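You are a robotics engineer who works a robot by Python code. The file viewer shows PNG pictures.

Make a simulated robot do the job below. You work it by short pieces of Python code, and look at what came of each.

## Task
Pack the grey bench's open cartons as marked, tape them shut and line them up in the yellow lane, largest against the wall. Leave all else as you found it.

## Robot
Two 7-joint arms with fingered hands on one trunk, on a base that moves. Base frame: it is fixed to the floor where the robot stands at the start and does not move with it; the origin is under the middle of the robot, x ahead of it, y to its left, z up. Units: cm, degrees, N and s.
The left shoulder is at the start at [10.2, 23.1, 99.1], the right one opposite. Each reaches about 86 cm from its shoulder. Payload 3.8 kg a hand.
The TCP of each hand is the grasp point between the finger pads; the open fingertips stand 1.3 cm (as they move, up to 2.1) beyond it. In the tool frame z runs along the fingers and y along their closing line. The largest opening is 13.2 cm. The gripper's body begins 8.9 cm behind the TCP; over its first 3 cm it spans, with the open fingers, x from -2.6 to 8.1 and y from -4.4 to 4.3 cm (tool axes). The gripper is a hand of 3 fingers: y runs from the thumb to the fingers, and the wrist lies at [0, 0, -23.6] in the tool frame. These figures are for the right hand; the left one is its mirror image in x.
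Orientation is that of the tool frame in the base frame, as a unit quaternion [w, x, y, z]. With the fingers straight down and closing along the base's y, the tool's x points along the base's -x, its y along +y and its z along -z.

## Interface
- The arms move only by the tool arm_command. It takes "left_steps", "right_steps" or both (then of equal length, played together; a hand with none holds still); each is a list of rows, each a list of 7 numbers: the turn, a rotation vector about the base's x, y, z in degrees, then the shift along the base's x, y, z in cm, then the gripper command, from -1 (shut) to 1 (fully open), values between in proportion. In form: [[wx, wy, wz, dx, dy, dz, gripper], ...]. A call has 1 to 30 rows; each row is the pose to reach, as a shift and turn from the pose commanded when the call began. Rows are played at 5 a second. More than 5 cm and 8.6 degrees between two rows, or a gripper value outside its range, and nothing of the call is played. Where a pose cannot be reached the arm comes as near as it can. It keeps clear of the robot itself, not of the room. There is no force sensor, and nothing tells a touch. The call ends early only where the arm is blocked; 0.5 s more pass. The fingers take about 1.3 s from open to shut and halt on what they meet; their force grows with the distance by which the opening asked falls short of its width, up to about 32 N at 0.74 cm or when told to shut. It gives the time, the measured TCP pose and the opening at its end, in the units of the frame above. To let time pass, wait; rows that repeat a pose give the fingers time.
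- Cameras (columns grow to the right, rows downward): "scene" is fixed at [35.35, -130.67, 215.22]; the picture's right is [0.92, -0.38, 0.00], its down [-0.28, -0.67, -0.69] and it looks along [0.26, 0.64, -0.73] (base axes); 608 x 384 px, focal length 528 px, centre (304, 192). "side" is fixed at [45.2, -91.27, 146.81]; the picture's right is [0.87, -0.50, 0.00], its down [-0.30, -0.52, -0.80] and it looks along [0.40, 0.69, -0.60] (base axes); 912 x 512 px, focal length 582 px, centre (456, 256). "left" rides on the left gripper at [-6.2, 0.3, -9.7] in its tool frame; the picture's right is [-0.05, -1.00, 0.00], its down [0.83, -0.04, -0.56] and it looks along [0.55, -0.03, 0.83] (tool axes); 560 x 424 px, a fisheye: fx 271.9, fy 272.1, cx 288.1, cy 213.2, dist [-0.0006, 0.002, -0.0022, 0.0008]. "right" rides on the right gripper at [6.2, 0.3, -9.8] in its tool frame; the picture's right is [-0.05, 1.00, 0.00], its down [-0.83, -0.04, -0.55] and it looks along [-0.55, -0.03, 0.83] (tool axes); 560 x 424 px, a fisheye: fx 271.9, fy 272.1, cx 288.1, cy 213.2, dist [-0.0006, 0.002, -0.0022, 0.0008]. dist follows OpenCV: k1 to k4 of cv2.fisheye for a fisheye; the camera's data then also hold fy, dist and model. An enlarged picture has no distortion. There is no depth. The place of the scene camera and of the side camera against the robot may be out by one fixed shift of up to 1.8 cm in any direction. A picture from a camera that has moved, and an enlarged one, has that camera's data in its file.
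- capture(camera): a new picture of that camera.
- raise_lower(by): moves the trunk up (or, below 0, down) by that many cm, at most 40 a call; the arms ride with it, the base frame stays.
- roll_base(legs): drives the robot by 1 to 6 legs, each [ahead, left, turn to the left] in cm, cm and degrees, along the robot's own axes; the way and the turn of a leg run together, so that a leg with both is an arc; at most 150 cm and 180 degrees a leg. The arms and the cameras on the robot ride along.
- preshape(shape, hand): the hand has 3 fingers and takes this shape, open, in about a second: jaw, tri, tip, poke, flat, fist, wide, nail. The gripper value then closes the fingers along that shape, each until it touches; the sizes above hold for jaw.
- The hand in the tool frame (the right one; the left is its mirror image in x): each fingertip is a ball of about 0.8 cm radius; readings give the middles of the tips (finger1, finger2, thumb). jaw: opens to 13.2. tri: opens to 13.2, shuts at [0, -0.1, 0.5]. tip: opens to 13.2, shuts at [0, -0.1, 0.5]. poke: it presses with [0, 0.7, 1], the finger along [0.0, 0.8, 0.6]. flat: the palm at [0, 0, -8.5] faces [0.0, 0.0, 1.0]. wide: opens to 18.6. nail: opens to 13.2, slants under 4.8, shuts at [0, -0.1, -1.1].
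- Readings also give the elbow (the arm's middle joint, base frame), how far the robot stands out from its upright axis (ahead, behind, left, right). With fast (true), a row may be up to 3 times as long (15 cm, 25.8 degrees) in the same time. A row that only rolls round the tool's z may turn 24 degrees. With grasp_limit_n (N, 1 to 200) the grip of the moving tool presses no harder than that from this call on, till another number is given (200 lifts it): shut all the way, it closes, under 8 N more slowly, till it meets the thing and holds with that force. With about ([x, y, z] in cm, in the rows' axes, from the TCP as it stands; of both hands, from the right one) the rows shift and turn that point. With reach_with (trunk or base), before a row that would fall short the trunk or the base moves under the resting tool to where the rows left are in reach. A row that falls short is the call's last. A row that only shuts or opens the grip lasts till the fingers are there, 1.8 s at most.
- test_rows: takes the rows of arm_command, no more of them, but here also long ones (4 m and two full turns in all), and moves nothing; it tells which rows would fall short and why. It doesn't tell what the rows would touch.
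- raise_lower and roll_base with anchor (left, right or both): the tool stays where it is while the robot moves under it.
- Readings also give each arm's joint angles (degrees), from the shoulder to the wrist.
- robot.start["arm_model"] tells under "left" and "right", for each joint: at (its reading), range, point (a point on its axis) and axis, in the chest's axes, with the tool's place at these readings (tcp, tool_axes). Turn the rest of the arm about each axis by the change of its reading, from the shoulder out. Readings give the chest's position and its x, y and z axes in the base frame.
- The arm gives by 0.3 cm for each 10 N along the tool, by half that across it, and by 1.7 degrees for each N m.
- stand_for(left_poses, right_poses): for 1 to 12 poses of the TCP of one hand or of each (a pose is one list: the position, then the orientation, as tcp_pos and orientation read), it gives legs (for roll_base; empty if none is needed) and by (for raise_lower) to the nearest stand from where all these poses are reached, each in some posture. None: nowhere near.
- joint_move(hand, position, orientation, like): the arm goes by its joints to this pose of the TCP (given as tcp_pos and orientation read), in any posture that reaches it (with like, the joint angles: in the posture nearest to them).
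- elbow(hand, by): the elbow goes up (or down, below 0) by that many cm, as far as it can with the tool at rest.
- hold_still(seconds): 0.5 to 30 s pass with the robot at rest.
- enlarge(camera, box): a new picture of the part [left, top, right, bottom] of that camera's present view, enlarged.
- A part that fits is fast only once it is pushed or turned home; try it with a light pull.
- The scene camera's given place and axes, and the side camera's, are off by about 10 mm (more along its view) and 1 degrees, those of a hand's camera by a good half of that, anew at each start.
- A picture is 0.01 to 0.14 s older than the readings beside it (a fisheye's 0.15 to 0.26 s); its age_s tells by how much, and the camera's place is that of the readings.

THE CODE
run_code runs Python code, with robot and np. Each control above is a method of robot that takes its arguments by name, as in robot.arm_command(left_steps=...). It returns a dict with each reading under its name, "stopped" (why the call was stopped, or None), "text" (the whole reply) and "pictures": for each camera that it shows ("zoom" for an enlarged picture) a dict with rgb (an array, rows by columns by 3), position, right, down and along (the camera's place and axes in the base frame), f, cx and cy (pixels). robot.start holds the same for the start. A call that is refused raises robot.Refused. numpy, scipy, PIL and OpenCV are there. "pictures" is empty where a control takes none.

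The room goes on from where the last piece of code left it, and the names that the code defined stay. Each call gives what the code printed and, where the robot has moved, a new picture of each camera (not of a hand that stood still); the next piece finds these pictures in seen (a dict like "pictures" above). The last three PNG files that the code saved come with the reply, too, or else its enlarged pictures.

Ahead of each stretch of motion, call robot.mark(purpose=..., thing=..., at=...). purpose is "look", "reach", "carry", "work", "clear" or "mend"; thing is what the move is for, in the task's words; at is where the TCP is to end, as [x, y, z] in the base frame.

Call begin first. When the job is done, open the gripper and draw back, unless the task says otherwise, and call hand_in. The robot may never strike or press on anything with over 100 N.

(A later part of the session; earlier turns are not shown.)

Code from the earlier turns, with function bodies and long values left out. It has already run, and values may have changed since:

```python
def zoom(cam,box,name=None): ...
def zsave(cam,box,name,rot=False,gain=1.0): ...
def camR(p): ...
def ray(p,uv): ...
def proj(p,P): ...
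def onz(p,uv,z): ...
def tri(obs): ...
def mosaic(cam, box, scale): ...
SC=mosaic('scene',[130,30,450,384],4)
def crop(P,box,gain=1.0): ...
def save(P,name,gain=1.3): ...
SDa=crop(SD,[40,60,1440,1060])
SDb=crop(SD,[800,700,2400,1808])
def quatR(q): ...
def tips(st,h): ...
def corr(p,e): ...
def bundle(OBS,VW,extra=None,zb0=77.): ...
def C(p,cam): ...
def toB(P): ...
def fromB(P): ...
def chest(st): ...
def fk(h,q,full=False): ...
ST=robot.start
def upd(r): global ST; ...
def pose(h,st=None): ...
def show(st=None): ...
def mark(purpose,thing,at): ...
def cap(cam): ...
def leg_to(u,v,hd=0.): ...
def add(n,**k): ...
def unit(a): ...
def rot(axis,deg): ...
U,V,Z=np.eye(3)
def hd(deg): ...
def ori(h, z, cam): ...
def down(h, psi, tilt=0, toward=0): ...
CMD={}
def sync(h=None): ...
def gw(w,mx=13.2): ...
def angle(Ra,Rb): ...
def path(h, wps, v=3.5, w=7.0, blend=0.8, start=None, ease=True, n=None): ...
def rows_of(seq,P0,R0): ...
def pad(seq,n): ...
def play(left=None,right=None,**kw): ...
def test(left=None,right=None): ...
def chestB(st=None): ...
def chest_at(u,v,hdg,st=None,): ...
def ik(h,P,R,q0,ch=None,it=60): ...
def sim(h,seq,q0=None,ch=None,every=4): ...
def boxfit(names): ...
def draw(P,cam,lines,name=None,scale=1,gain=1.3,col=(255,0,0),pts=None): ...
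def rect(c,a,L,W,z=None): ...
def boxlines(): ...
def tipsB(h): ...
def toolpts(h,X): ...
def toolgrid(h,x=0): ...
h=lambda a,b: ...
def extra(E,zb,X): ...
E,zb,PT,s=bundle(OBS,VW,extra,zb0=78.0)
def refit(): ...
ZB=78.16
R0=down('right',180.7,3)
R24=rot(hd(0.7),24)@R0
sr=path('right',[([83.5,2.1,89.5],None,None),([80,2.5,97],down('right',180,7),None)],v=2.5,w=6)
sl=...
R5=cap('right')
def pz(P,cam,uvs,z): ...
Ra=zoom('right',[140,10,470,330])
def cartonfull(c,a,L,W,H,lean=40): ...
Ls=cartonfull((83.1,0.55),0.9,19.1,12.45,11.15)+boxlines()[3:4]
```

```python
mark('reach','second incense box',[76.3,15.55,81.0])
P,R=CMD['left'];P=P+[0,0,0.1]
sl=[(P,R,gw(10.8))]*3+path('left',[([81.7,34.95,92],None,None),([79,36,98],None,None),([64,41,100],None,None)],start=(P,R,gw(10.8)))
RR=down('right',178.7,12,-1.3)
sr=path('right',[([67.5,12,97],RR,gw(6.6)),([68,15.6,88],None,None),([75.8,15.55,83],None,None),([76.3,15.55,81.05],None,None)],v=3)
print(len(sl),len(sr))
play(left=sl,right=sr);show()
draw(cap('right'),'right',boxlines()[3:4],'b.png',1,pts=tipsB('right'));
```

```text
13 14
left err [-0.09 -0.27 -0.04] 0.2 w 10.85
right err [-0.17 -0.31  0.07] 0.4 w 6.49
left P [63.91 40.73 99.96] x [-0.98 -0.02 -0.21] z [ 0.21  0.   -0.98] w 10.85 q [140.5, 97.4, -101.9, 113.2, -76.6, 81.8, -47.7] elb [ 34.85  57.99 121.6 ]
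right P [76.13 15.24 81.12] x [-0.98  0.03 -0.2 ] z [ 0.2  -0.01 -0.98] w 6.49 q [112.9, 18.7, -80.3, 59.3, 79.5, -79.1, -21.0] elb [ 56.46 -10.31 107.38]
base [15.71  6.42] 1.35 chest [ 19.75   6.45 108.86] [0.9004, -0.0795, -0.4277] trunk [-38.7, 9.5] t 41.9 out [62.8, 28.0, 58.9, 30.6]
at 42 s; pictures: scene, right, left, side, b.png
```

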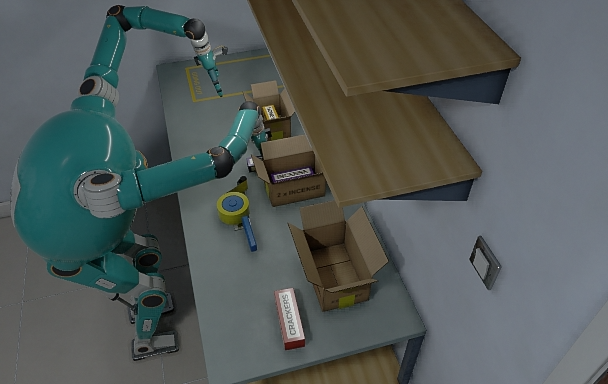

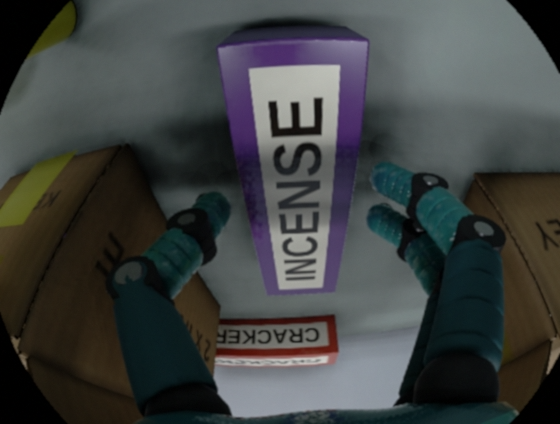

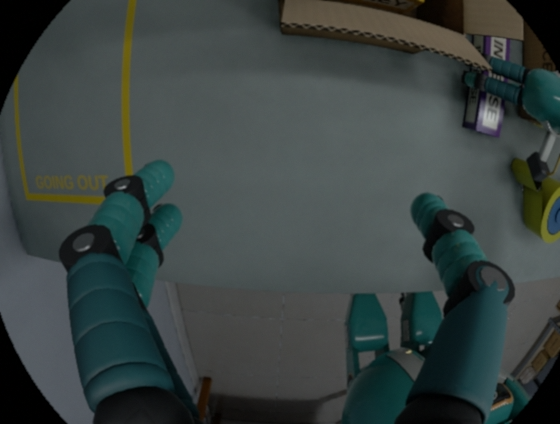

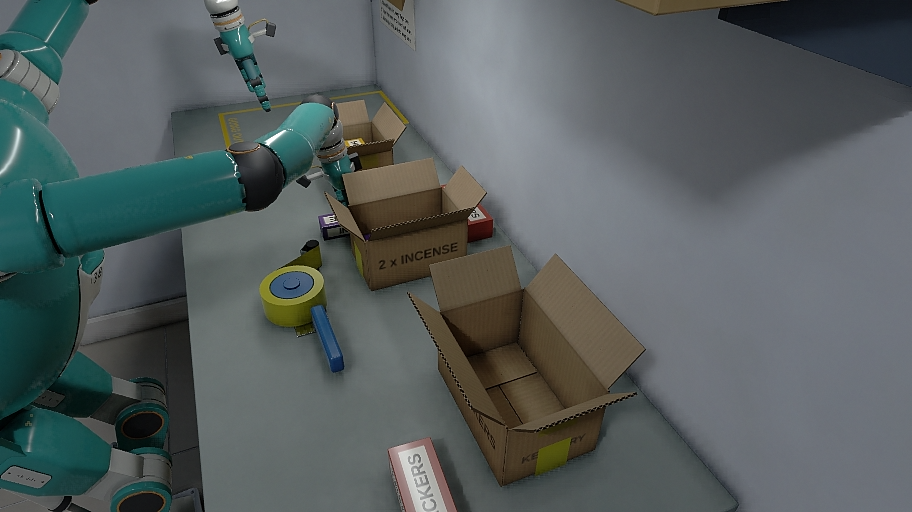

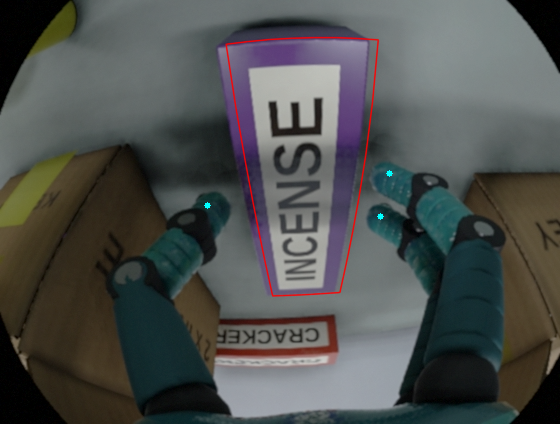

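```python
P,R=CMD['right']
sr=[(np.array([76.3,15.4,80.9]),R,gw(5.5)),(np.array([76.3,15.4,80.9]),R,-1)]
play(right=sr)
Rc=down('right',180.3,12,0.3);R26=rot(hd(0.3),-26)@Rc
sr=path('right',[([75.5,15.5,83],None,None),([66,15.8,89],None,None),([65.5,14,99],None,None),([76,4,99],Rc,None),([81.5,-0.8,96],rot(hd(0.3),-14)@Rc,None),([82.8,-1.75,89.5],R26,None),([82.8,-1.75,86.5],None,None)],v=3.2)
r=test(right=sr)
if 3.6<ST['right_width']<4.6 and 'every row' in r['text']:
    mark('carry','second incense box',[82.8,-1.75,84.5]);play(right=sr);show()
    save(zoom('side',[330,130,500,300]),'c.png')
```

```text
right err [-0.2  -0.23  0.03] 0.4 w 4.09
every row is in reach
right fingertips at the last pose, as now bent (base frame): [[81.3, -8.6, 84.5], [83.6, -8.7, 85.0], [81.9, -13.7, 87.3]]
right err [-0.08 -0.05 -0.01] 0.3 w 4.1
left P [63.92 40.73 99.98] x [-0.98 -0.02 -0.21] z [ 0.21  0.   -0.98] w 10.85 q [143.9, 97.4, -104.7, 113.0, -76.1, 81.9, -47.9] elb [ 34.75  57.82 121.75]
right P [82.72 -1.8  86.49] x [-0.98 -0.09 -0.18] z [ 0.2  -0.43 -0.88] w 4.1 q [119.1, 25.2, -89.8, 51.0, 77.4, -94.1, -40.6] elb [ 57.16 -13.06 111.06]
base [15.71  6.42] 1.35 chest [ 19.83   6.48 108.36] [0.8975, -0.0792, -0.4338] trunk [-38.7, 9.5] t 47.9 out [68.7, 28.0, 58.9, 30.1]
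at 48 s; pictures: scene, right, side, c.png
```

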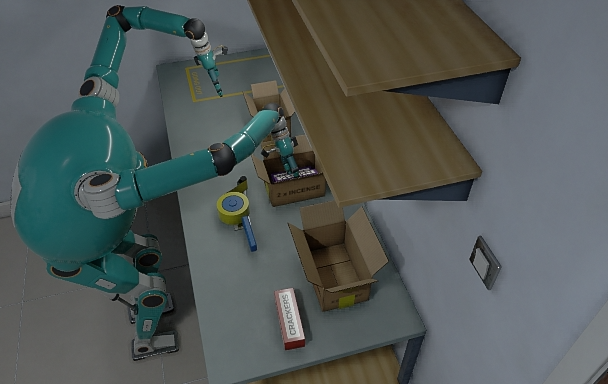

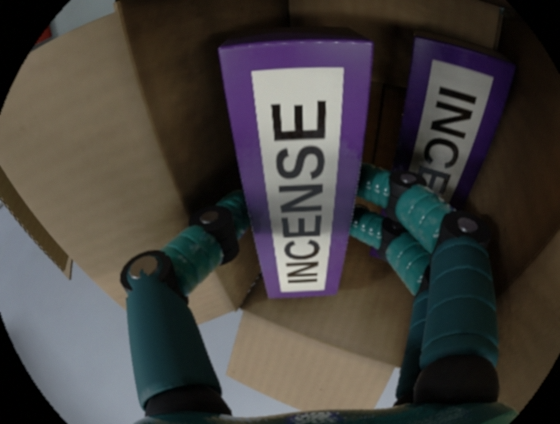

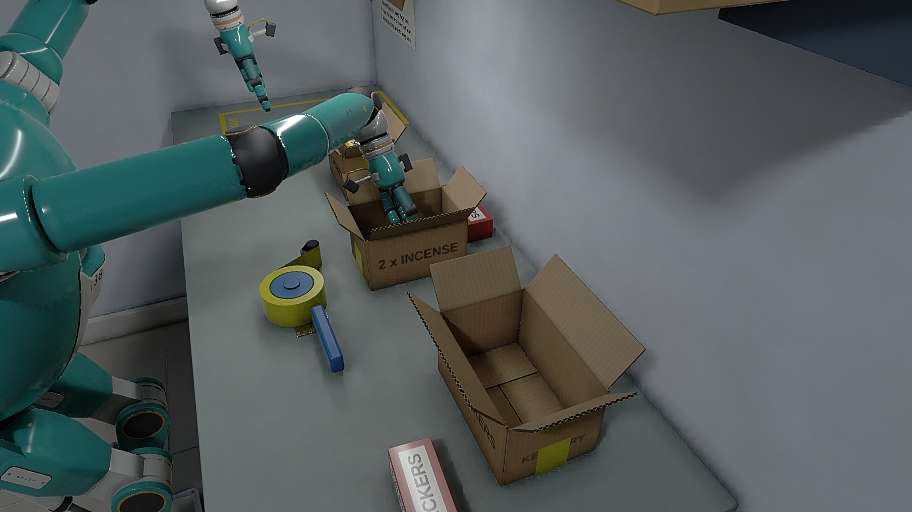

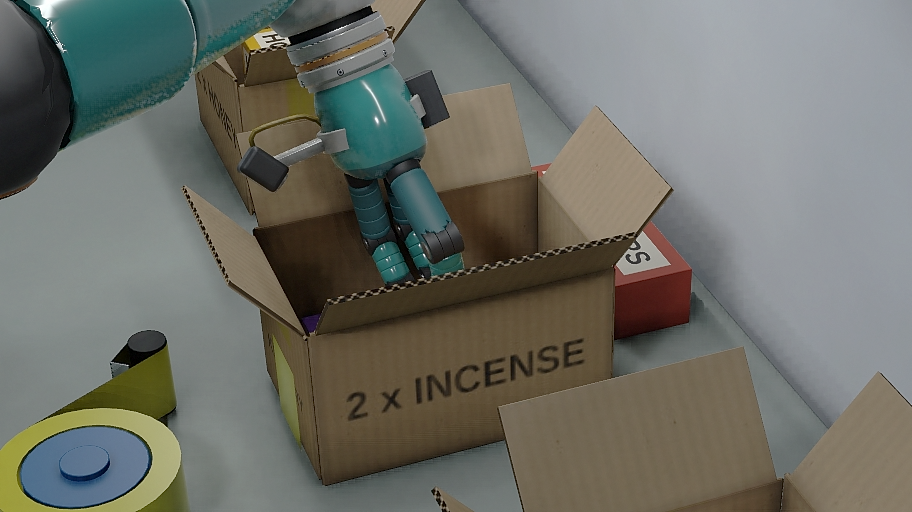

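```python
sr=path('right',[([82.8,-1.8,84.55],None,None)],v=1.5)
P=sr[-1][0]
sr+=[(P,R26,gw(w)) for w in (3.9,4.4,4.8,5.1,5.3,5.3,5.3)]
play(right=sr)
mark('clear','second incense box',[79,-2,97])
sr=[(P+[0,0,0.1],R26,gw(1.5))]*3
sr+=path('right',[([82.8,-1.8,89.5],None,None),([79,-3,97],down('right',180,14),None)],v=2.5,w=6,start=sr[-1])
play(right=sr);show()
```

```text
right err [ 0.01 -0.15  0.  ] 0.4 w 5.19
right err [-0.02 -0.11  0.17] 0.1 w 1.44
left P [63.91 40.73 99.94] x [-0.98 -0.02 -0.21] z [ 0.21  0.   -0.98] w 10.85 q [143.8, 97.4, -104.7, 113.1, -76.2, 81.7, -47.9] elb [ 34.75  57.82 121.75]
right P [78.98 -3.11 97.17] x [-0.97  0.   -0.24] z [ 0.24 -0.   -0.97] w 1.44 q [119.9, 50.7, -73.6, 80.2, 88.2, -89.3, -32.3] elb [ 55.39 -26.38 115.69]
base [15.71  6.42] 1.35 chest [ 19.82   6.5  108.41] [0.8979, -0.0792, -0.4331] trunk [-38.7, 9.5] t 53.6 out [65.1, 28.0, 58.9, 40.3]
at 54 s; pictures: scene, right, side
```

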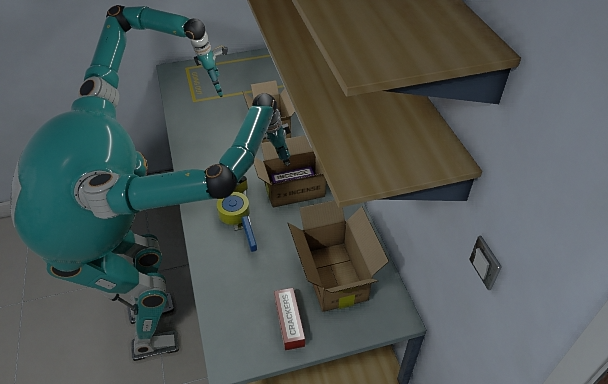

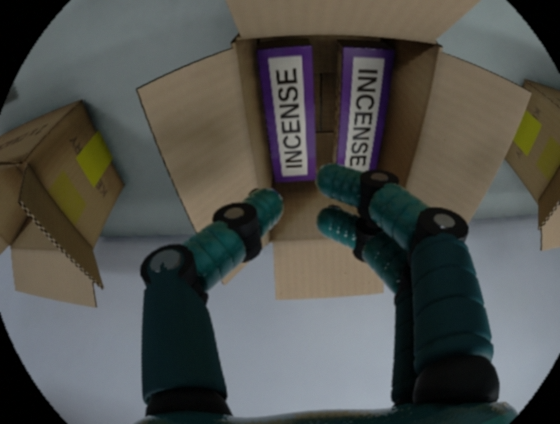

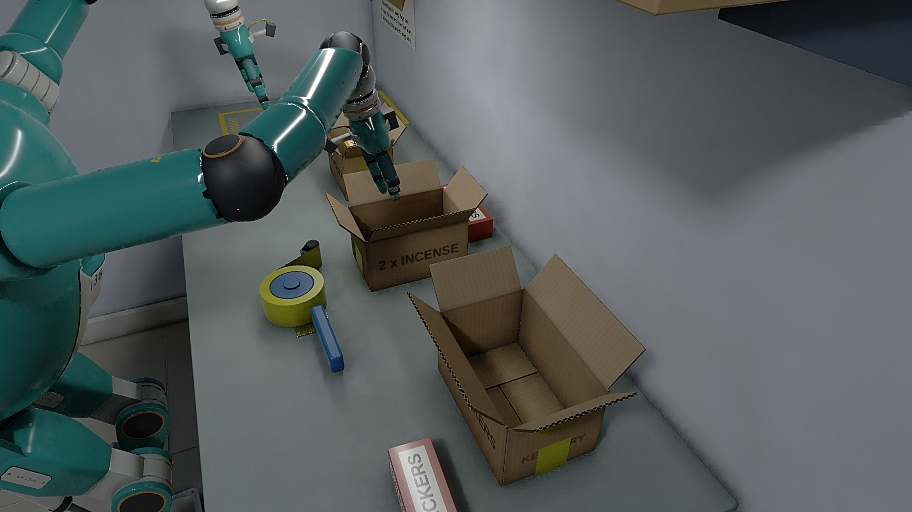

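```python
def balls(h,w=0.):
    s=1 if h=='right' else -1
    y=w/2+0.8
    return np.array([[1.2*s,y,.5],[-1.2*s,y,.5],[0,-y-.05,.4]])
def flap_pose(h,R,H,n,phi,r,w=0.,off=0.2):
    # TCP so that the leading fingertip touches the flap's outer face at radius r (phi from upright, + outward)
    a=np.radians(phi);d=n*np.sin(a)+Z*np.cos(a);m=n*np.cos(a)-Z*np.sin(a)
    B=balls(h,w)@R.T;k=np.exp(-(B@m-(B@m).min())/0.25);b=(B*k[:,None]).sum(0)/k.sum()
    P=np.array(H)+d*(r-b@d)+m*(0.8+off-(B@m).min())
    return P
Rf=down('right',180,48,0)
H=np.array([73.6,0.25,89.3]);n=-U
wps=[([69,-1,98],down('right',180,35,0),gw(0.3)),(flap_pose('right',Rf,H,n,42,5,off=2.5)+[0,0,1.5],Rf,None)]
wps+=[(flap_pose('right',Rf,H,n,p,4.6),None,None) for p in (42,20,0,-20,-40,-60,-80,-100)]
for w_ in wps: print(w_[0])
sr=path('right',wps[:2],w=8)
sr+=path('right',wps[2:],v=1.6,blend=0.3,start=sr[-1])
r=test(right=sr)
if 'every row' in r['text']:
    mark('work','short flap of the incense carton',wps[-1][0]);play(right=sr);show()
    save(zoom('side',[310,140,500,300]),'c.png')
```

```text
[69, -1, 98]
[66.63  0.25 91.75]
[68.6   0.25 91.49]
[69.91  0.25 92.73]
[71.43  0.25 93.37]
[73.11  0.25 93.56]
[75.29  0.25 93.71]
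[77.31  0.25 93.57]
[78.35  0.25 92.3 ]
[78.73  0.25 90.71]
every row is in reach
right fingertips at the last pose, as now bent (base frame): [[78.0, -7.0, 89.5], [79.6, -7.2, 91.2], [78.4, -10.2, 90.4]]
right err [-0.34 -0.14  0.05] 0.2 w 0.31
left P [63.86 40.69 99.98] x [-0.98 -0.02 -0.21] z [ 0.21  0.   -0.98] w 10.85 q [143.8, 97.2, -105.4, 113.1, -76.3, 81.3, -47.9] elb [ 34.72  58.14 121.68]
right P [78.39  0.11 90.76] x [-0.67  0.   -0.74] z [ 0.74  0.   -0.67] w 0.31 q [112.8, 52.8, -85.4, 111.3, 43.0, -77.8, 4.8] elb [ 54.97 -28.37 112.56]
base [15.71  6.42] 1.35 chest [ 19.74   6.31 108.59] [0.8997, -0.0794, -0.4292] trunk [-38.7, 9.5] t 57.7 out [64.8, 28.0, 58.9, 42.4]
at 58 s; pictures: scene, right, side, c.png
```

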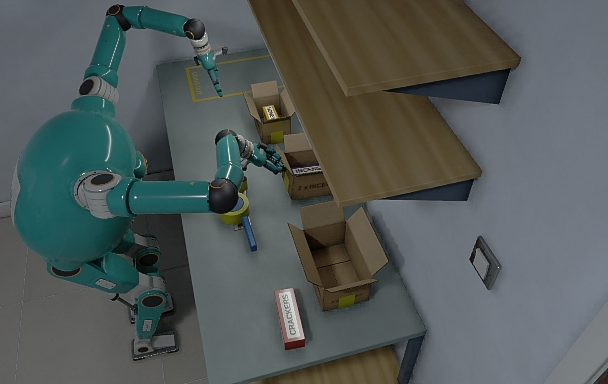

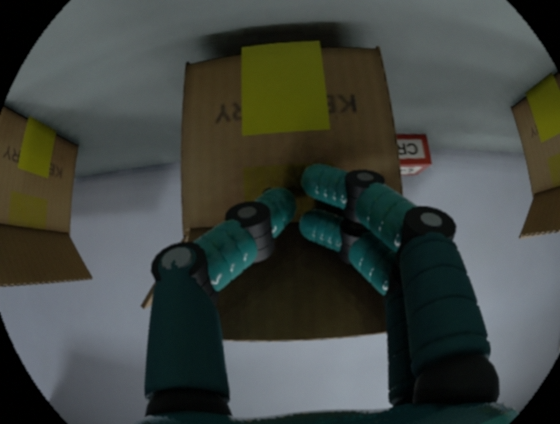

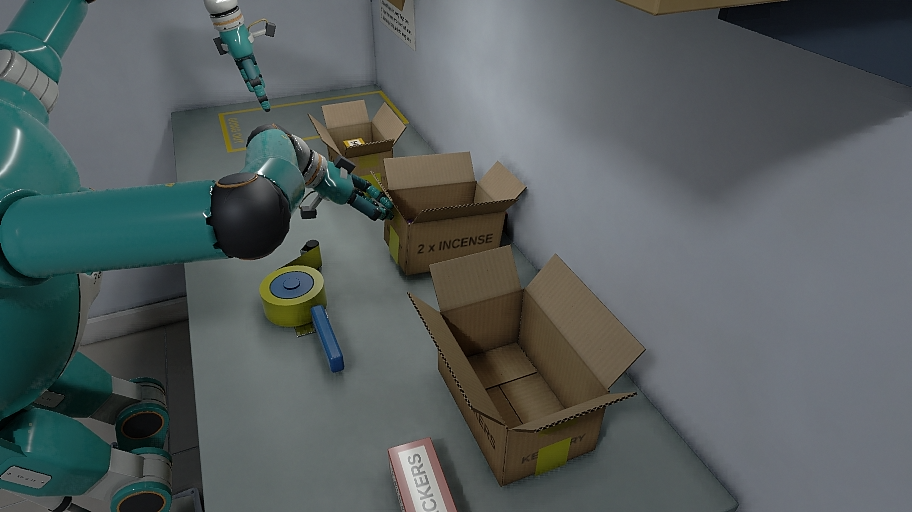

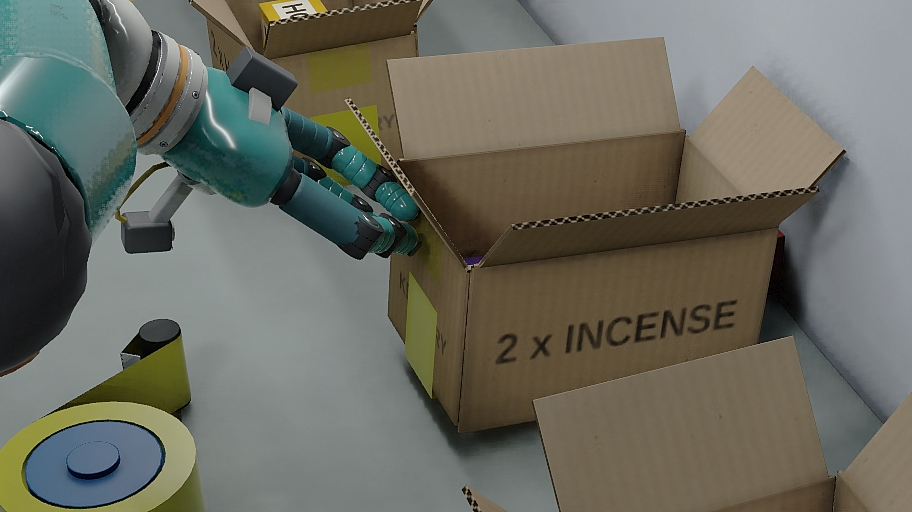

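```python
Za=zoom('side',[310,140,500,300])
Zb=zoom('side',[370,140,540,290]);save(Zb,'a.png',1.5)
Zc=zoom('right',[170,20,450,200]);save(Zc,'b.png',1.5)
Zd=zoom('scene',[260,120,340,210]);save(Zd,'c.png',1.5)
R6=cap('right')
for nm,a,b in [('b00',(459,432),(187,63)),('b01',(388,317),(379,47)),('t00',(469,268),(184,230))]:
    X,e=tri([(C(Za,'side'),a),(C(R6,'right'),b)]);print(nm,toB(X),e)
print(pz(R6,'right',[(426,135)],ZB),pz(R6,'right',[(431,163)],ZB+4.3),pz(Za,'side',[(790,312)],ZB),pz(Za,'side',[(784,235)],ZB+4.3))
```

```text
b00 [80.14 -6.62 80.69] [0.01 0.01]
b01 [79.58  5.62 80.84] [0.08 0.08]
t00 [81.25 -6.39 91.43] [0.13 0.13]
[[99.2  18.76 78.16]] [[98.69 18.42 82.46]] [[105.1    0.35  78.16]] [[105.64   2.91  82.46]]
at 58 s; pictures: a.png, b.png, c.png
```

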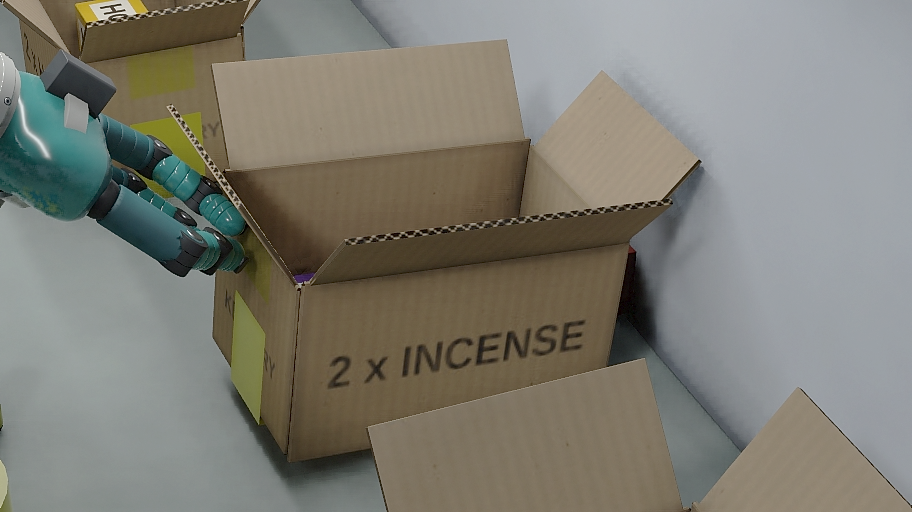

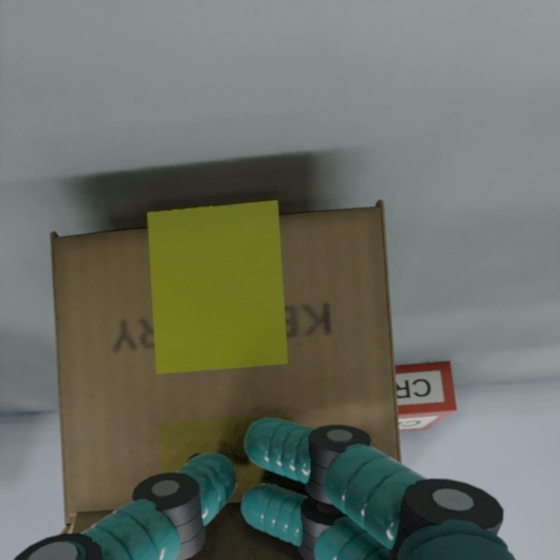

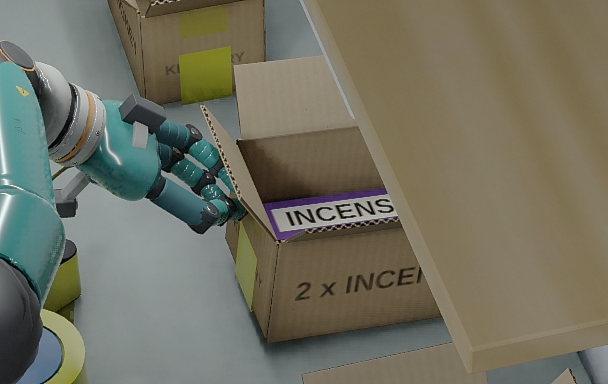

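```python
X,e=tri([(C(Za,'side'),(347,100)),(C(Zd,'scene'),(202,106))]);tip=toB(X);print('flap tip',tip,e)
X,e=tri([(C(Za,'side'),(401,161)),(C(Zd,'scene'),(241,141))]);hg=toB(X);print('hinge',hg,e,np.degrees(np.arctan2(hg[0]-tip[0],tip[2]-hg[2])))
mark('mend','incense carton',[70,0,88])
P,R=CMD['right']
sr=path('right',[(P+[-0.5,0,-1.2],None,None),(P+[-1.5,0,-2.6],None,None)],v=0.6)
sr+=path('right',[(P+[-7,0,-2.0],None,None)],v=2.5,start=sr[-1])
play(right=sr);show()
Za=zoom('side',[370,140,540,290]);save(Za,'a.png',1.5)
Zd=zoom('scene',[260,120,340,210]);save(Zd,'c.png',1.5)
```

```text
flap tip [78.11  5.25 96.63] [0.03 0.04]
hinge [81.23  5.72 91.71] [0.07 0.07] 32.3968465042804
right err [ 0.13 -0.01 -0.08] 0.2 w 0.31
left P [63.91 40.71 99.96] x [-0.98 -0.02 -0.21] z [ 0.21  0.   -0.98] w 10.85 q [144.0, 97.3, -105.2, 113.1, -76.2, 81.5, -47.9] elb [ 34.49  57.96 121.49]
right P [71.85  0.24 88.63] x [-0.67  0.   -0.74] z [ 0.74  0.   -0.67] w 0.31 q [111.2, 53.1, -86.7, 124.6, 39.3, -86.7, 14.6] elb [ 55.18 -29.07 111.17]
base [15.71  6.42] 1.35 chest [ 19.86   6.42 108.6 ] [0.8985, -0.0793, -0.4317] trunk [-38.7, 9.5] t 60.4 out [58.1, 28.0, 58.9, 42.8]
at 60 s; pictures: scene, right, side, a.png, c.png
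```

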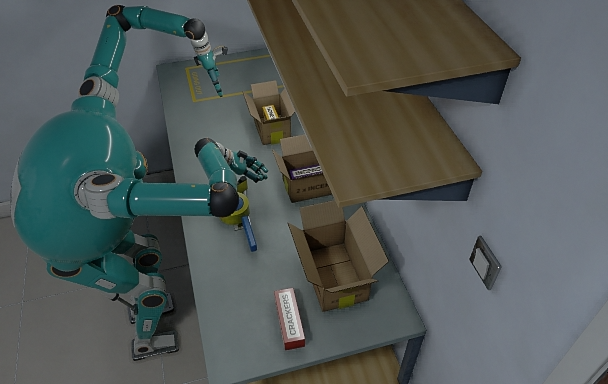

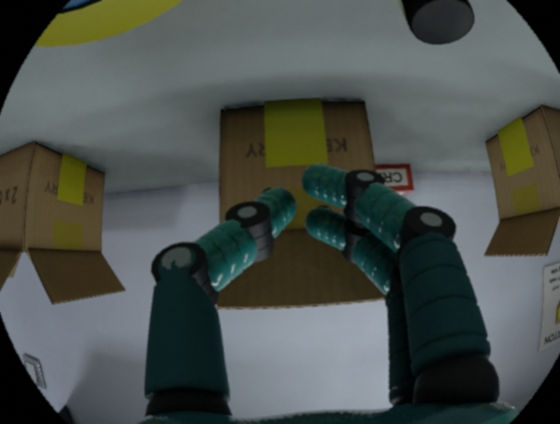

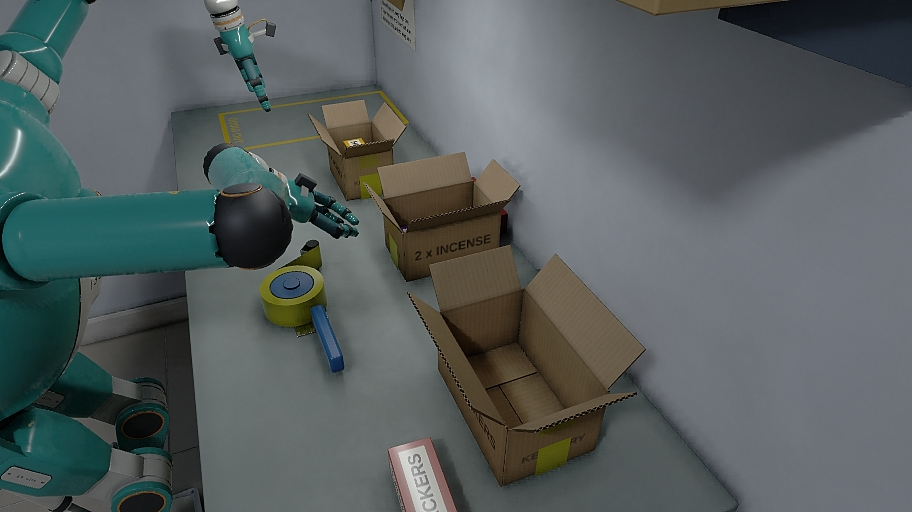

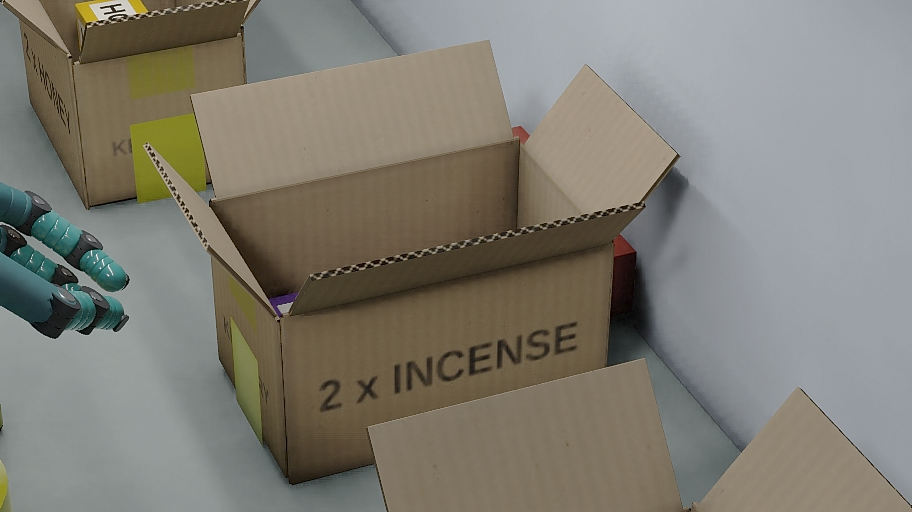

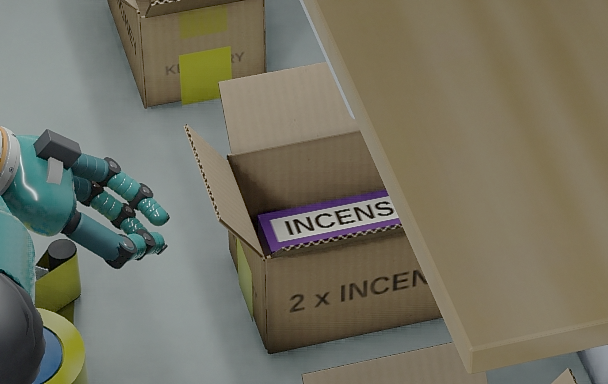

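```python
R7=cap('right')
print(pz(Za,'side',[(291,483),(219,358)],ZB),pz(Za,'side',[(519,139),(282,318),(213,201),(613,241)],89.3),pz(R7,'right',[(221,110),(365,100)],ZB))
print('c2',pz(Za,'side',[(635,310)],ZB),pz(Za,'side',[(636,251),(520,127)],ZB+4.3),pz(R7,'right',[(409,164)],ZB),pz(R7,'right',[(413,190)],ZB+4.3))
print(toB(PT['C_b00']),toB(PT['C_b10']),toB(PT['C_t11']),toB(PT['C_t01']),toB(PT['C_t00']))
cSDa,cSDb,cSC=C(SDa,'side'),C(SDb,'side'),C(SC,'scene')
for nm,p,uv in [('lane far+',cSDa,(885,63)),('lane far-',cSDa,(997,192)),('bench bl',cSDa,(866,36)),('bench br',cSDb,(1553,1075)),('lane n-',cSDa,(271,310)),('lane n+',cSDa,(233,156))]: print(nm,toB(onz(p,uv,ZB)))
Ls=cartonfull((89.3,0.0),2.0,19.1,12.45,11.15)
draw(R7,'right',Ls,'b.png',2);draw(Za,'side',Ls,'c.png');
```

```text
[[80.57 -5.49 78.16]
 [80.34  7.32 78.16]] [[99.51  7.03 89.3 ]
 [80.5  -5.62 89.3 ]
 [80.57  6.86 89.3 ]
 [99.73 -5.21 89.3 ]] [[81.   -6.17 78.16]
 [80.5   6.58 78.16]]
c2 [[105.84   2.72  78.16]] [[105.67   2.86  82.46]
 [105.33  19.54  82.46]] [[99.68 18.78 78.16]] [[99.74 18.88 82.46]]
[ 78.6  -50.2   78.19] [ 93.02 -50.    78.16] [ 92.39 -28.11  90.43] [ 78.48 -28.18  90.3 ] [ 78.58 -50.19  90.21]
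lane far+ [103.88  89.22  78.16]
lane far- [104.21  62.39  78.16]
bench bl [104.14  95.52  78.16]
bench br [105.56 -63.71  78.16]
lane n- [54.38 61.85 78.16]
lane n+ [54.09 88.52 78.16]
at 60 s; pictures: b.png, c.png
```

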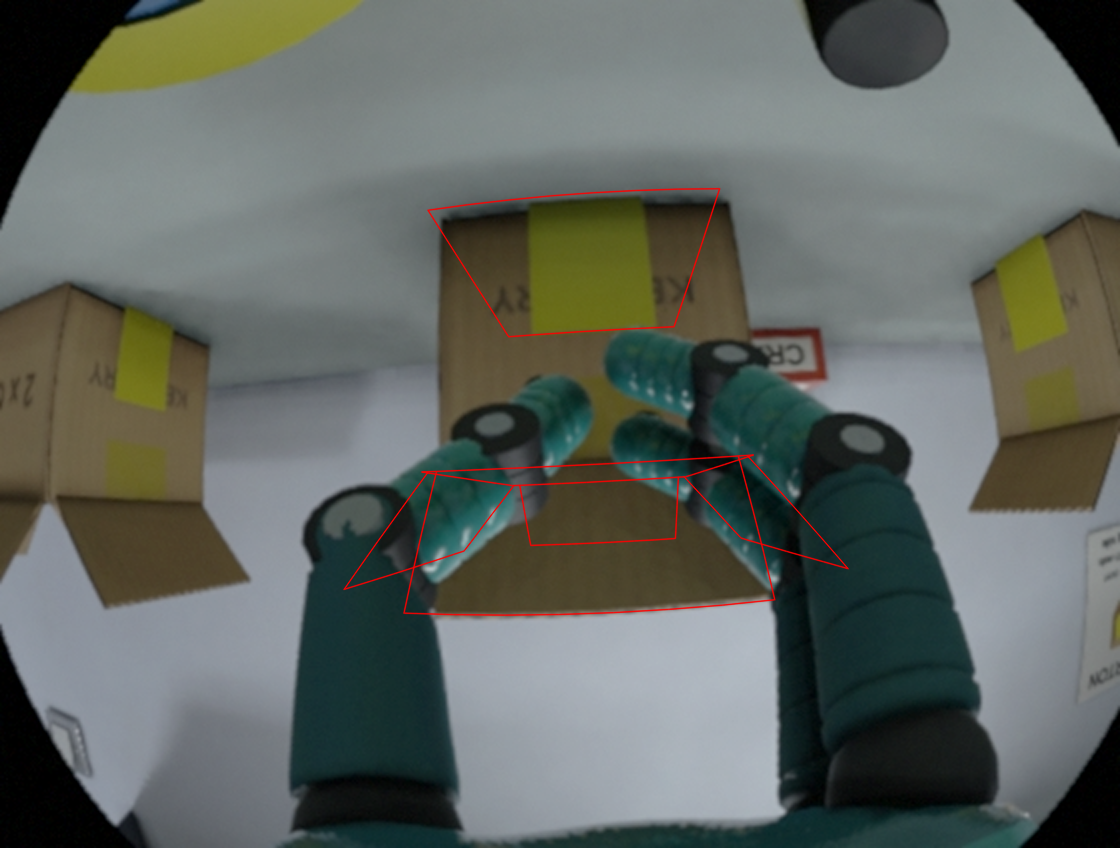

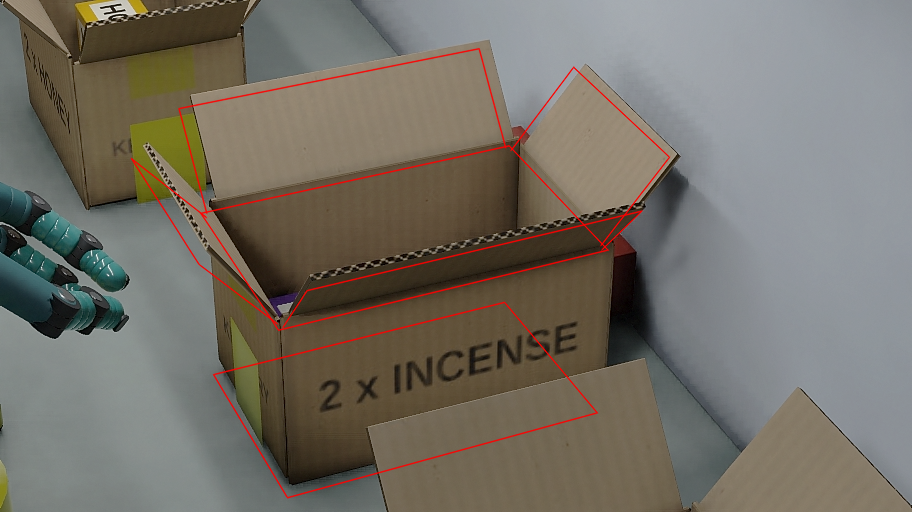

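```python
mark('reach','incense carton',[89.5,0.45,84])
l=leg_to(14.6,-5,-27);print(l)
upd(robot.roll_base(legs=[l]));sync();show()
```

```text
[1.4700545109622953, -11.494289924155703, -28.35]
left P [73.49  2.61 99.92] x [-0.87  0.45 -0.21] z [ 0.18 -0.1  -0.98] w 10.85 q [144.0, 97.3, -105.3, 113.1, -76.2, 81.5, -47.9] elb [ 55.88  31.69 121.7 ]
right P [ 60.78 -36.87  88.66] x [-0.59  0.32 -0.74] z [ 0.65 -0.35 -0.67] w 0.31 q [111.1, 53.1, -86.7, 124.6, 39.3, -86.6, 14.6] elb [ 32.19 -54.8  111.2 ]
base [15.   -5.13] -27.05 chest [ 18.11  -6.61 108.53] [0.7516, -0.4989, -0.4314] trunk [-38.6, 9.6] t 62.4 out [58.1, 28.0, 58.9, 42.8]
at 62 s; pictures: scene, right, left, side
```

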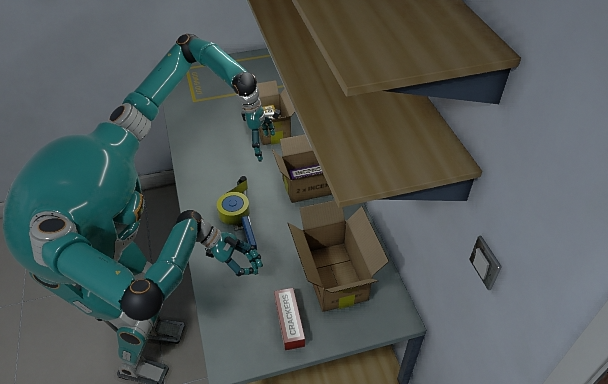

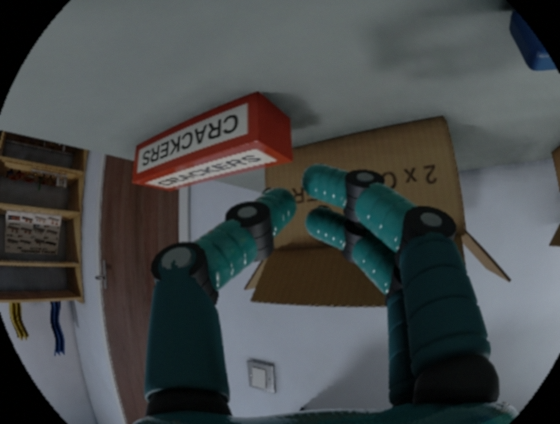

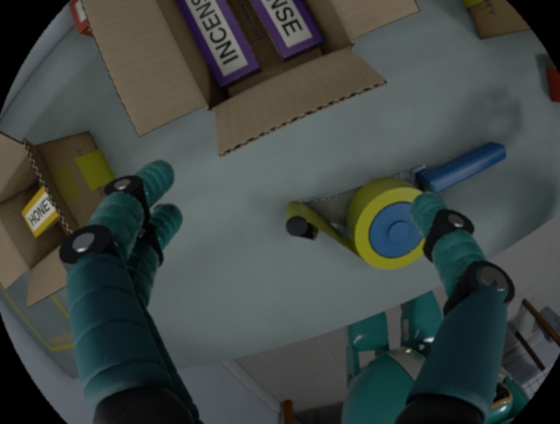

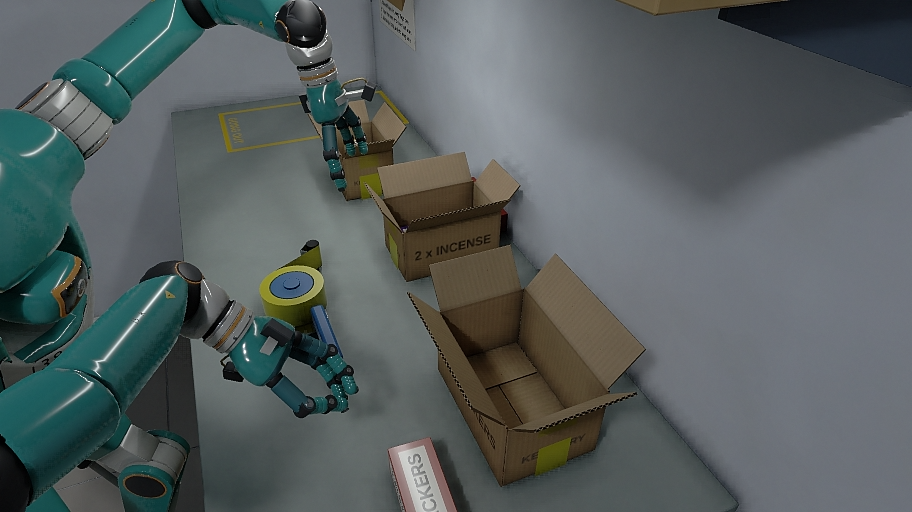

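```python
L8=cap('left')
k=pz(L8,'left',[(209,109),(353,46)],89.3);print(k,k.mean(0))
draw(L8,'left',cartonfull((90.2,0.45),1.2,19.1,12.45,11.15),'a.png',2)
vc=(k.mean(0)[1]+0.2+0.45)/2;print(vc)
RW=down('left',1.2,15,1.2)
sl=path('left',[([86,vc,97],RW,-1),([89.2,vc,90],None,None),([90.2,vc,84.1],None,None)],v=2.6,w=6)
r=test(left=sl)
if 'every row' in r['text'] and abs(vc-0.45)<0.5:
    play(left=sl)
    play(left=[(sl[-1][0],RW,gw(4.8))]*5);show()
```

```text
[[79.97  6.75 89.3 ]
 [79.96 -5.5  89.3 ]] [79.96  0.63 89.3 ]
0.6388838289061554
every row is in reach
left fingertips at the last pose, as now bent (base frame): [[91.5, -3.4, 83.9], [89.2, -3.2, 83.3], [89.2, -15.7, 83.7]]
left err [ 0.09 -0.25  0.15] 0.3 w 0.95
left err [ 0.13 -0.21  0.03] 0.7 w 3.4
left P [90.33  0.43 84.13] x [-0.97 -0.02 -0.25] z [ 0.25 -0.   -0.97] w 3.4 q [121.1, 72.7, -111.8, 76.1, -80.0, 59.3, -34.3] elb [ 63.69  20.28 116.78]
right P [ 60.75 -37.09  88.6 ] x [-0.59  0.32 -0.74] z [ 0.65 -0.35 -0.67] w 0.31 q [111.2, 53.1, -86.7, 124.6, 39.4, -86.7, 14.6] elb [ 32.19 -54.8  111.2 ]
base [15.   -5.17] -27.05 chest [ 18.2   -6.8  108.57] [0.7515, -0.499, -0.4316] trunk [-38.6, 9.6] t 71.5 out [69.5, 28.0, 52.0, 42.9]
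at 72 s; pictures: scene, left, side, a.png
```

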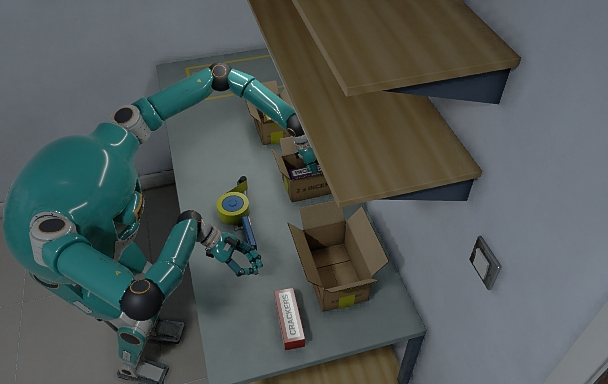

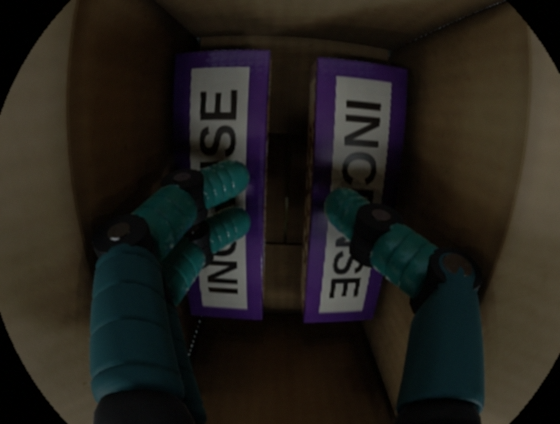

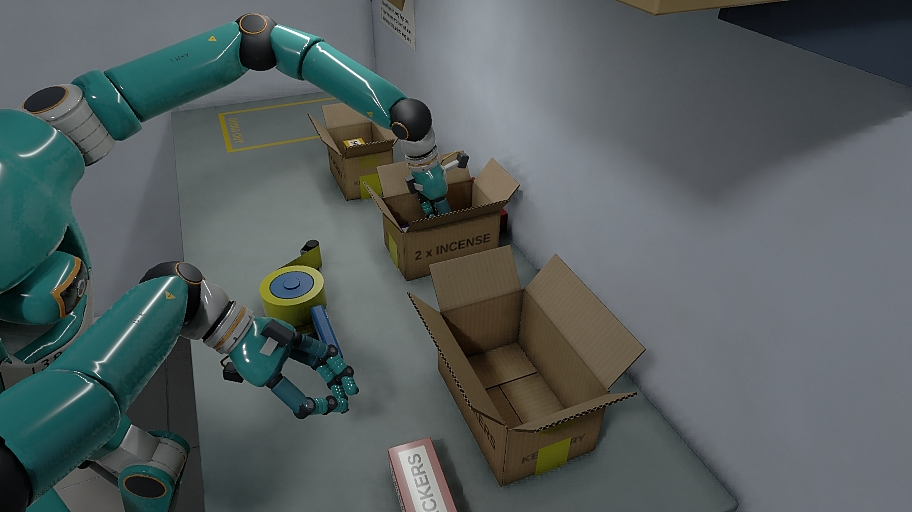

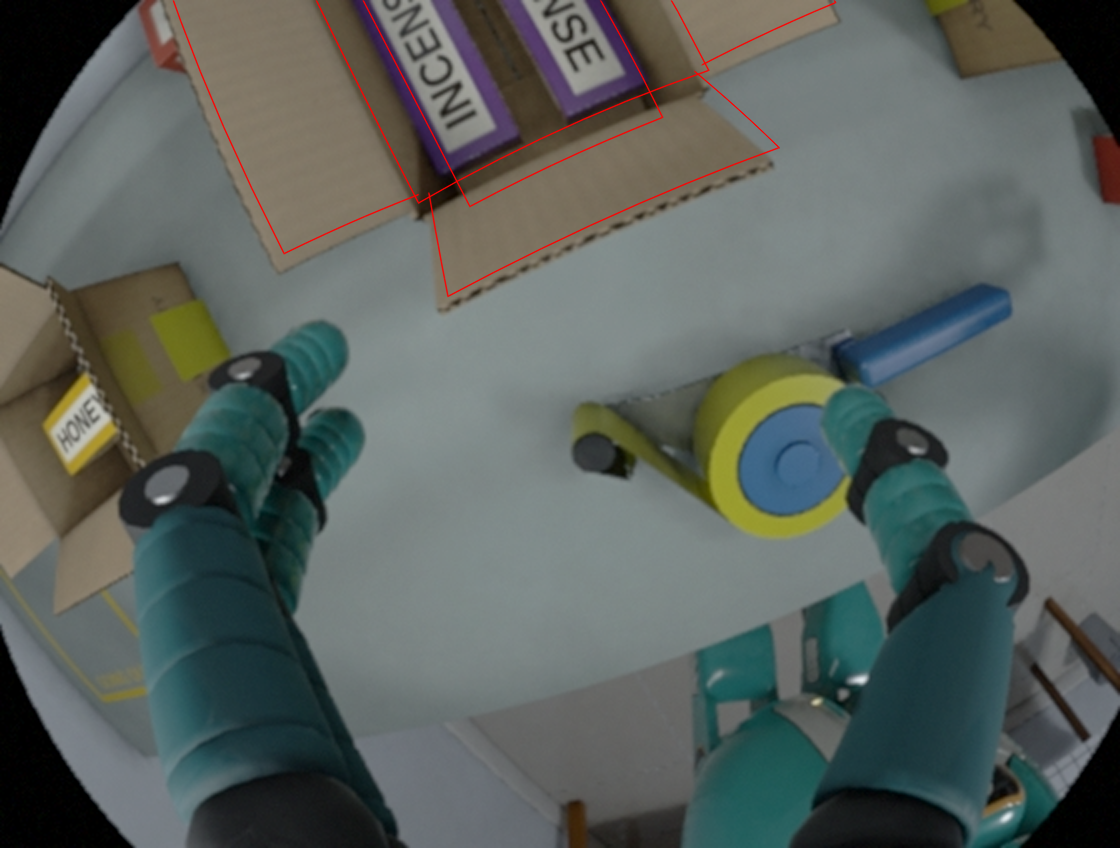

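```python
mark('carry','incense carton',[80.4,-3.3,84.1])
P,R=CMD['left']
R2=rot(Z,-41.2)@R
sl=path('left',[(P+[-1.5,0,0.8],None,None),(P+[-6,-1,0.9],rot(Z,-12)@R,None),([80.4,-3.3,84.9],R2,None),([80.4,-3.3,84.1],None,None)],v=2.2,w=5,blend=0.4)
sl+=[(sl[-1][0],R2,-1)]
play(left=sl);show()
```

```text
left err [-0.16 -0.1   0.15] 0.3 w 1.64
left P [80.24 -3.4  84.25] x [-0.74  0.62 -0.26] z [ 0.2  -0.16 -0.97] w 1.64 q [121.9, 82.2, -108.4, 100.9, -85.1, 54.5, -59.6] elb [ 61.57  24.72 117.84]
right P [ 60.75 -37.07  88.61] x [-0.59  0.32 -0.74] z [ 0.65 -0.35 -0.67] w 0.31 q [111.2, 53.1, -86.7, 124.6, 39.4, -86.7, 14.6] elb [ 32.19 -54.8  111.2 ]
base [14.99 -5.17] -27.05 chest [ 18.21  -6.79 108.57] [0.7514, -0.4991, -0.4316] trunk [-38.6, 9.6] t 75.2 out [62.8, 28.0, 55.7, 42.8]
at 75 s; pictures: scene, left, side
```

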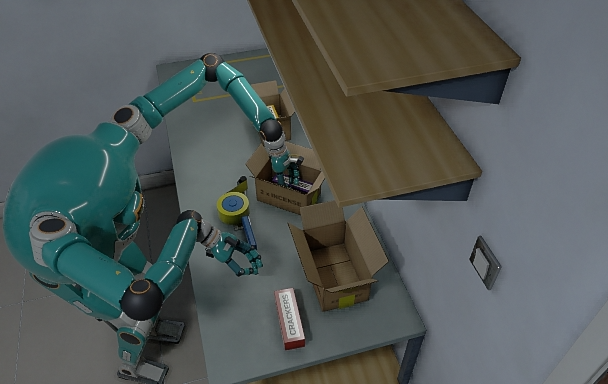

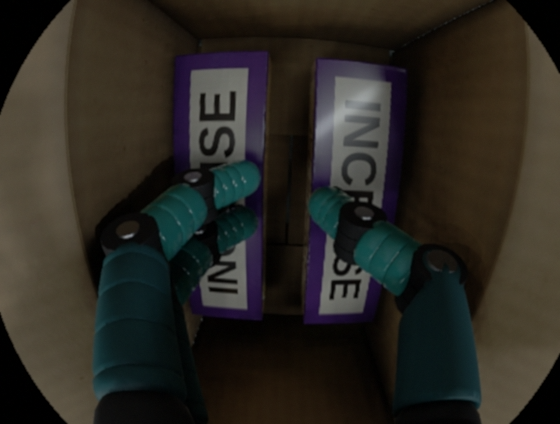

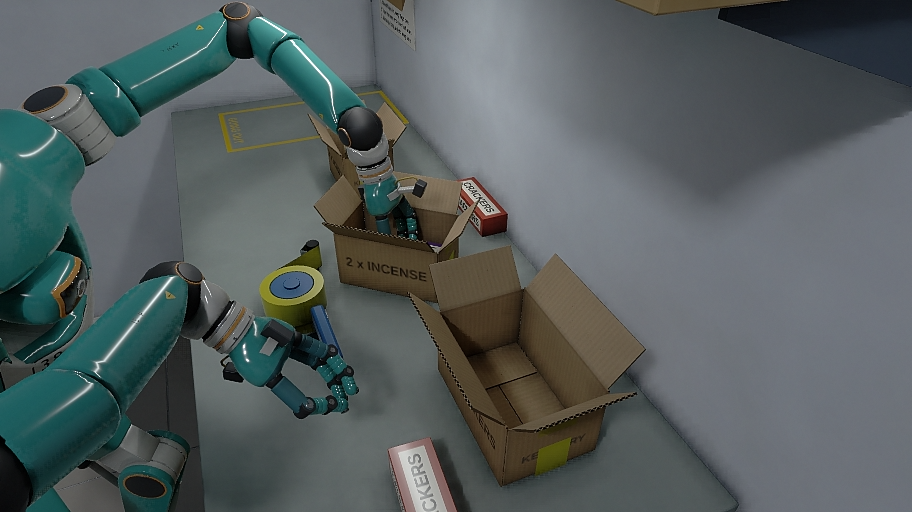

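```python
P,R=CMD['left']
RD=ori('left',[np.sin(np.radians(40)),0,-np.cos(np.radians(40))],-V)
sl=[(P,R,-1)]*2+path('left',[(P+[-1,0.8,7],None,None),([80,0,98],None,None),([95,15,97],RD,None),([101.5,16,87.5],None,None)],v=3.2,w=7)
sim('left',sl);r=test(left=sl)
if 'every row' in r['text']:
    mark('reach','far crackers box',[102.7,16,83.7]);play(left=sl);show()
    L9=cap('left');draw(L9,'left',[rect([102.4,10.5,ZB+4.3],90,16.8,5.7)],'a.png',2,pts=tipsB('left'))
    draw(zoom('side',[420,130,540,250]),'side',[rect([102.4,10.5,ZB+4.3],90,16.8,5.7)],'b.png',pts=tipsB('left'))
```

```text
0 [80.4 -3.3 84.1] [ 122   82 -108  101  -85   54  -60] err 0.0 0.0 elb [ 62.  25. 118.] reach 44.2
4 [79.6 -2.4 90.9] [ 129   87 -106  103  -81   63  -63] err 0.0 0.0 elb [ 60.  27. 120.] reach 43.3
8 [82.6  2.6 97.8] [ 135   92 -104   98  -81   74  -78] err 0.0 0.0 elb [ 58.  29. 121.] reach 45.0
12 [89.2  9.2 97.4] [ 133   96 -106   96  -95   68 -103] err 0.0 0.0 elb [ 57.  31. 120.] reach 45.9
16 [95.9 15.1 95.6] [ 127   98 -109   90 -105   51 -125] err 0.0 0.0 elb [ 57.  32. 119.] reach 48.0
20 [101.5  16.   87.5] [ 115   87 -113   73  -99   36 -129] err 0.0 0.0 elb [ 61.  28. 116.] reach 53.5
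every row is in reach
left fingertips at the last pose, as now bent (base frame): [[104.1, 3.2, 88.1], [104.4, 5.6, 88.3], [102.4, 4.6, 86.8]]
left err [-0.08 -0.31  0.03] 0.2 w 0.0
left P [101.42  15.69  87.53] x [-0.  1. -0.] z [ 0.64  0.   -0.77] w 0.0 q [115.2, 86.4, -112.8, 72.5, -99.6, 36.2, -127.6] elb [ 61.04  27.48 115.93]
right P [ 60.76 -37.06  88.58] x [-0.59  0.32 -0.74] z [ 0.65 -0.35 -0.67] w 0.31 q [110.9, 53.0, -86.9, 124.5, 39.2, -86.5, 14.7] elb [ 32.64 -54.72 111.34]
base [15.   -5.17] -27.05 chest [ 18.24  -6.83 108.73] [0.7523, -0.4996, -0.4294] trunk [-38.6, 9.6] t 80.2 out [70.3, 28.0, 61.0, 42.8]
at 81 s; pictures: scene, left, side, a.png, b.png
```

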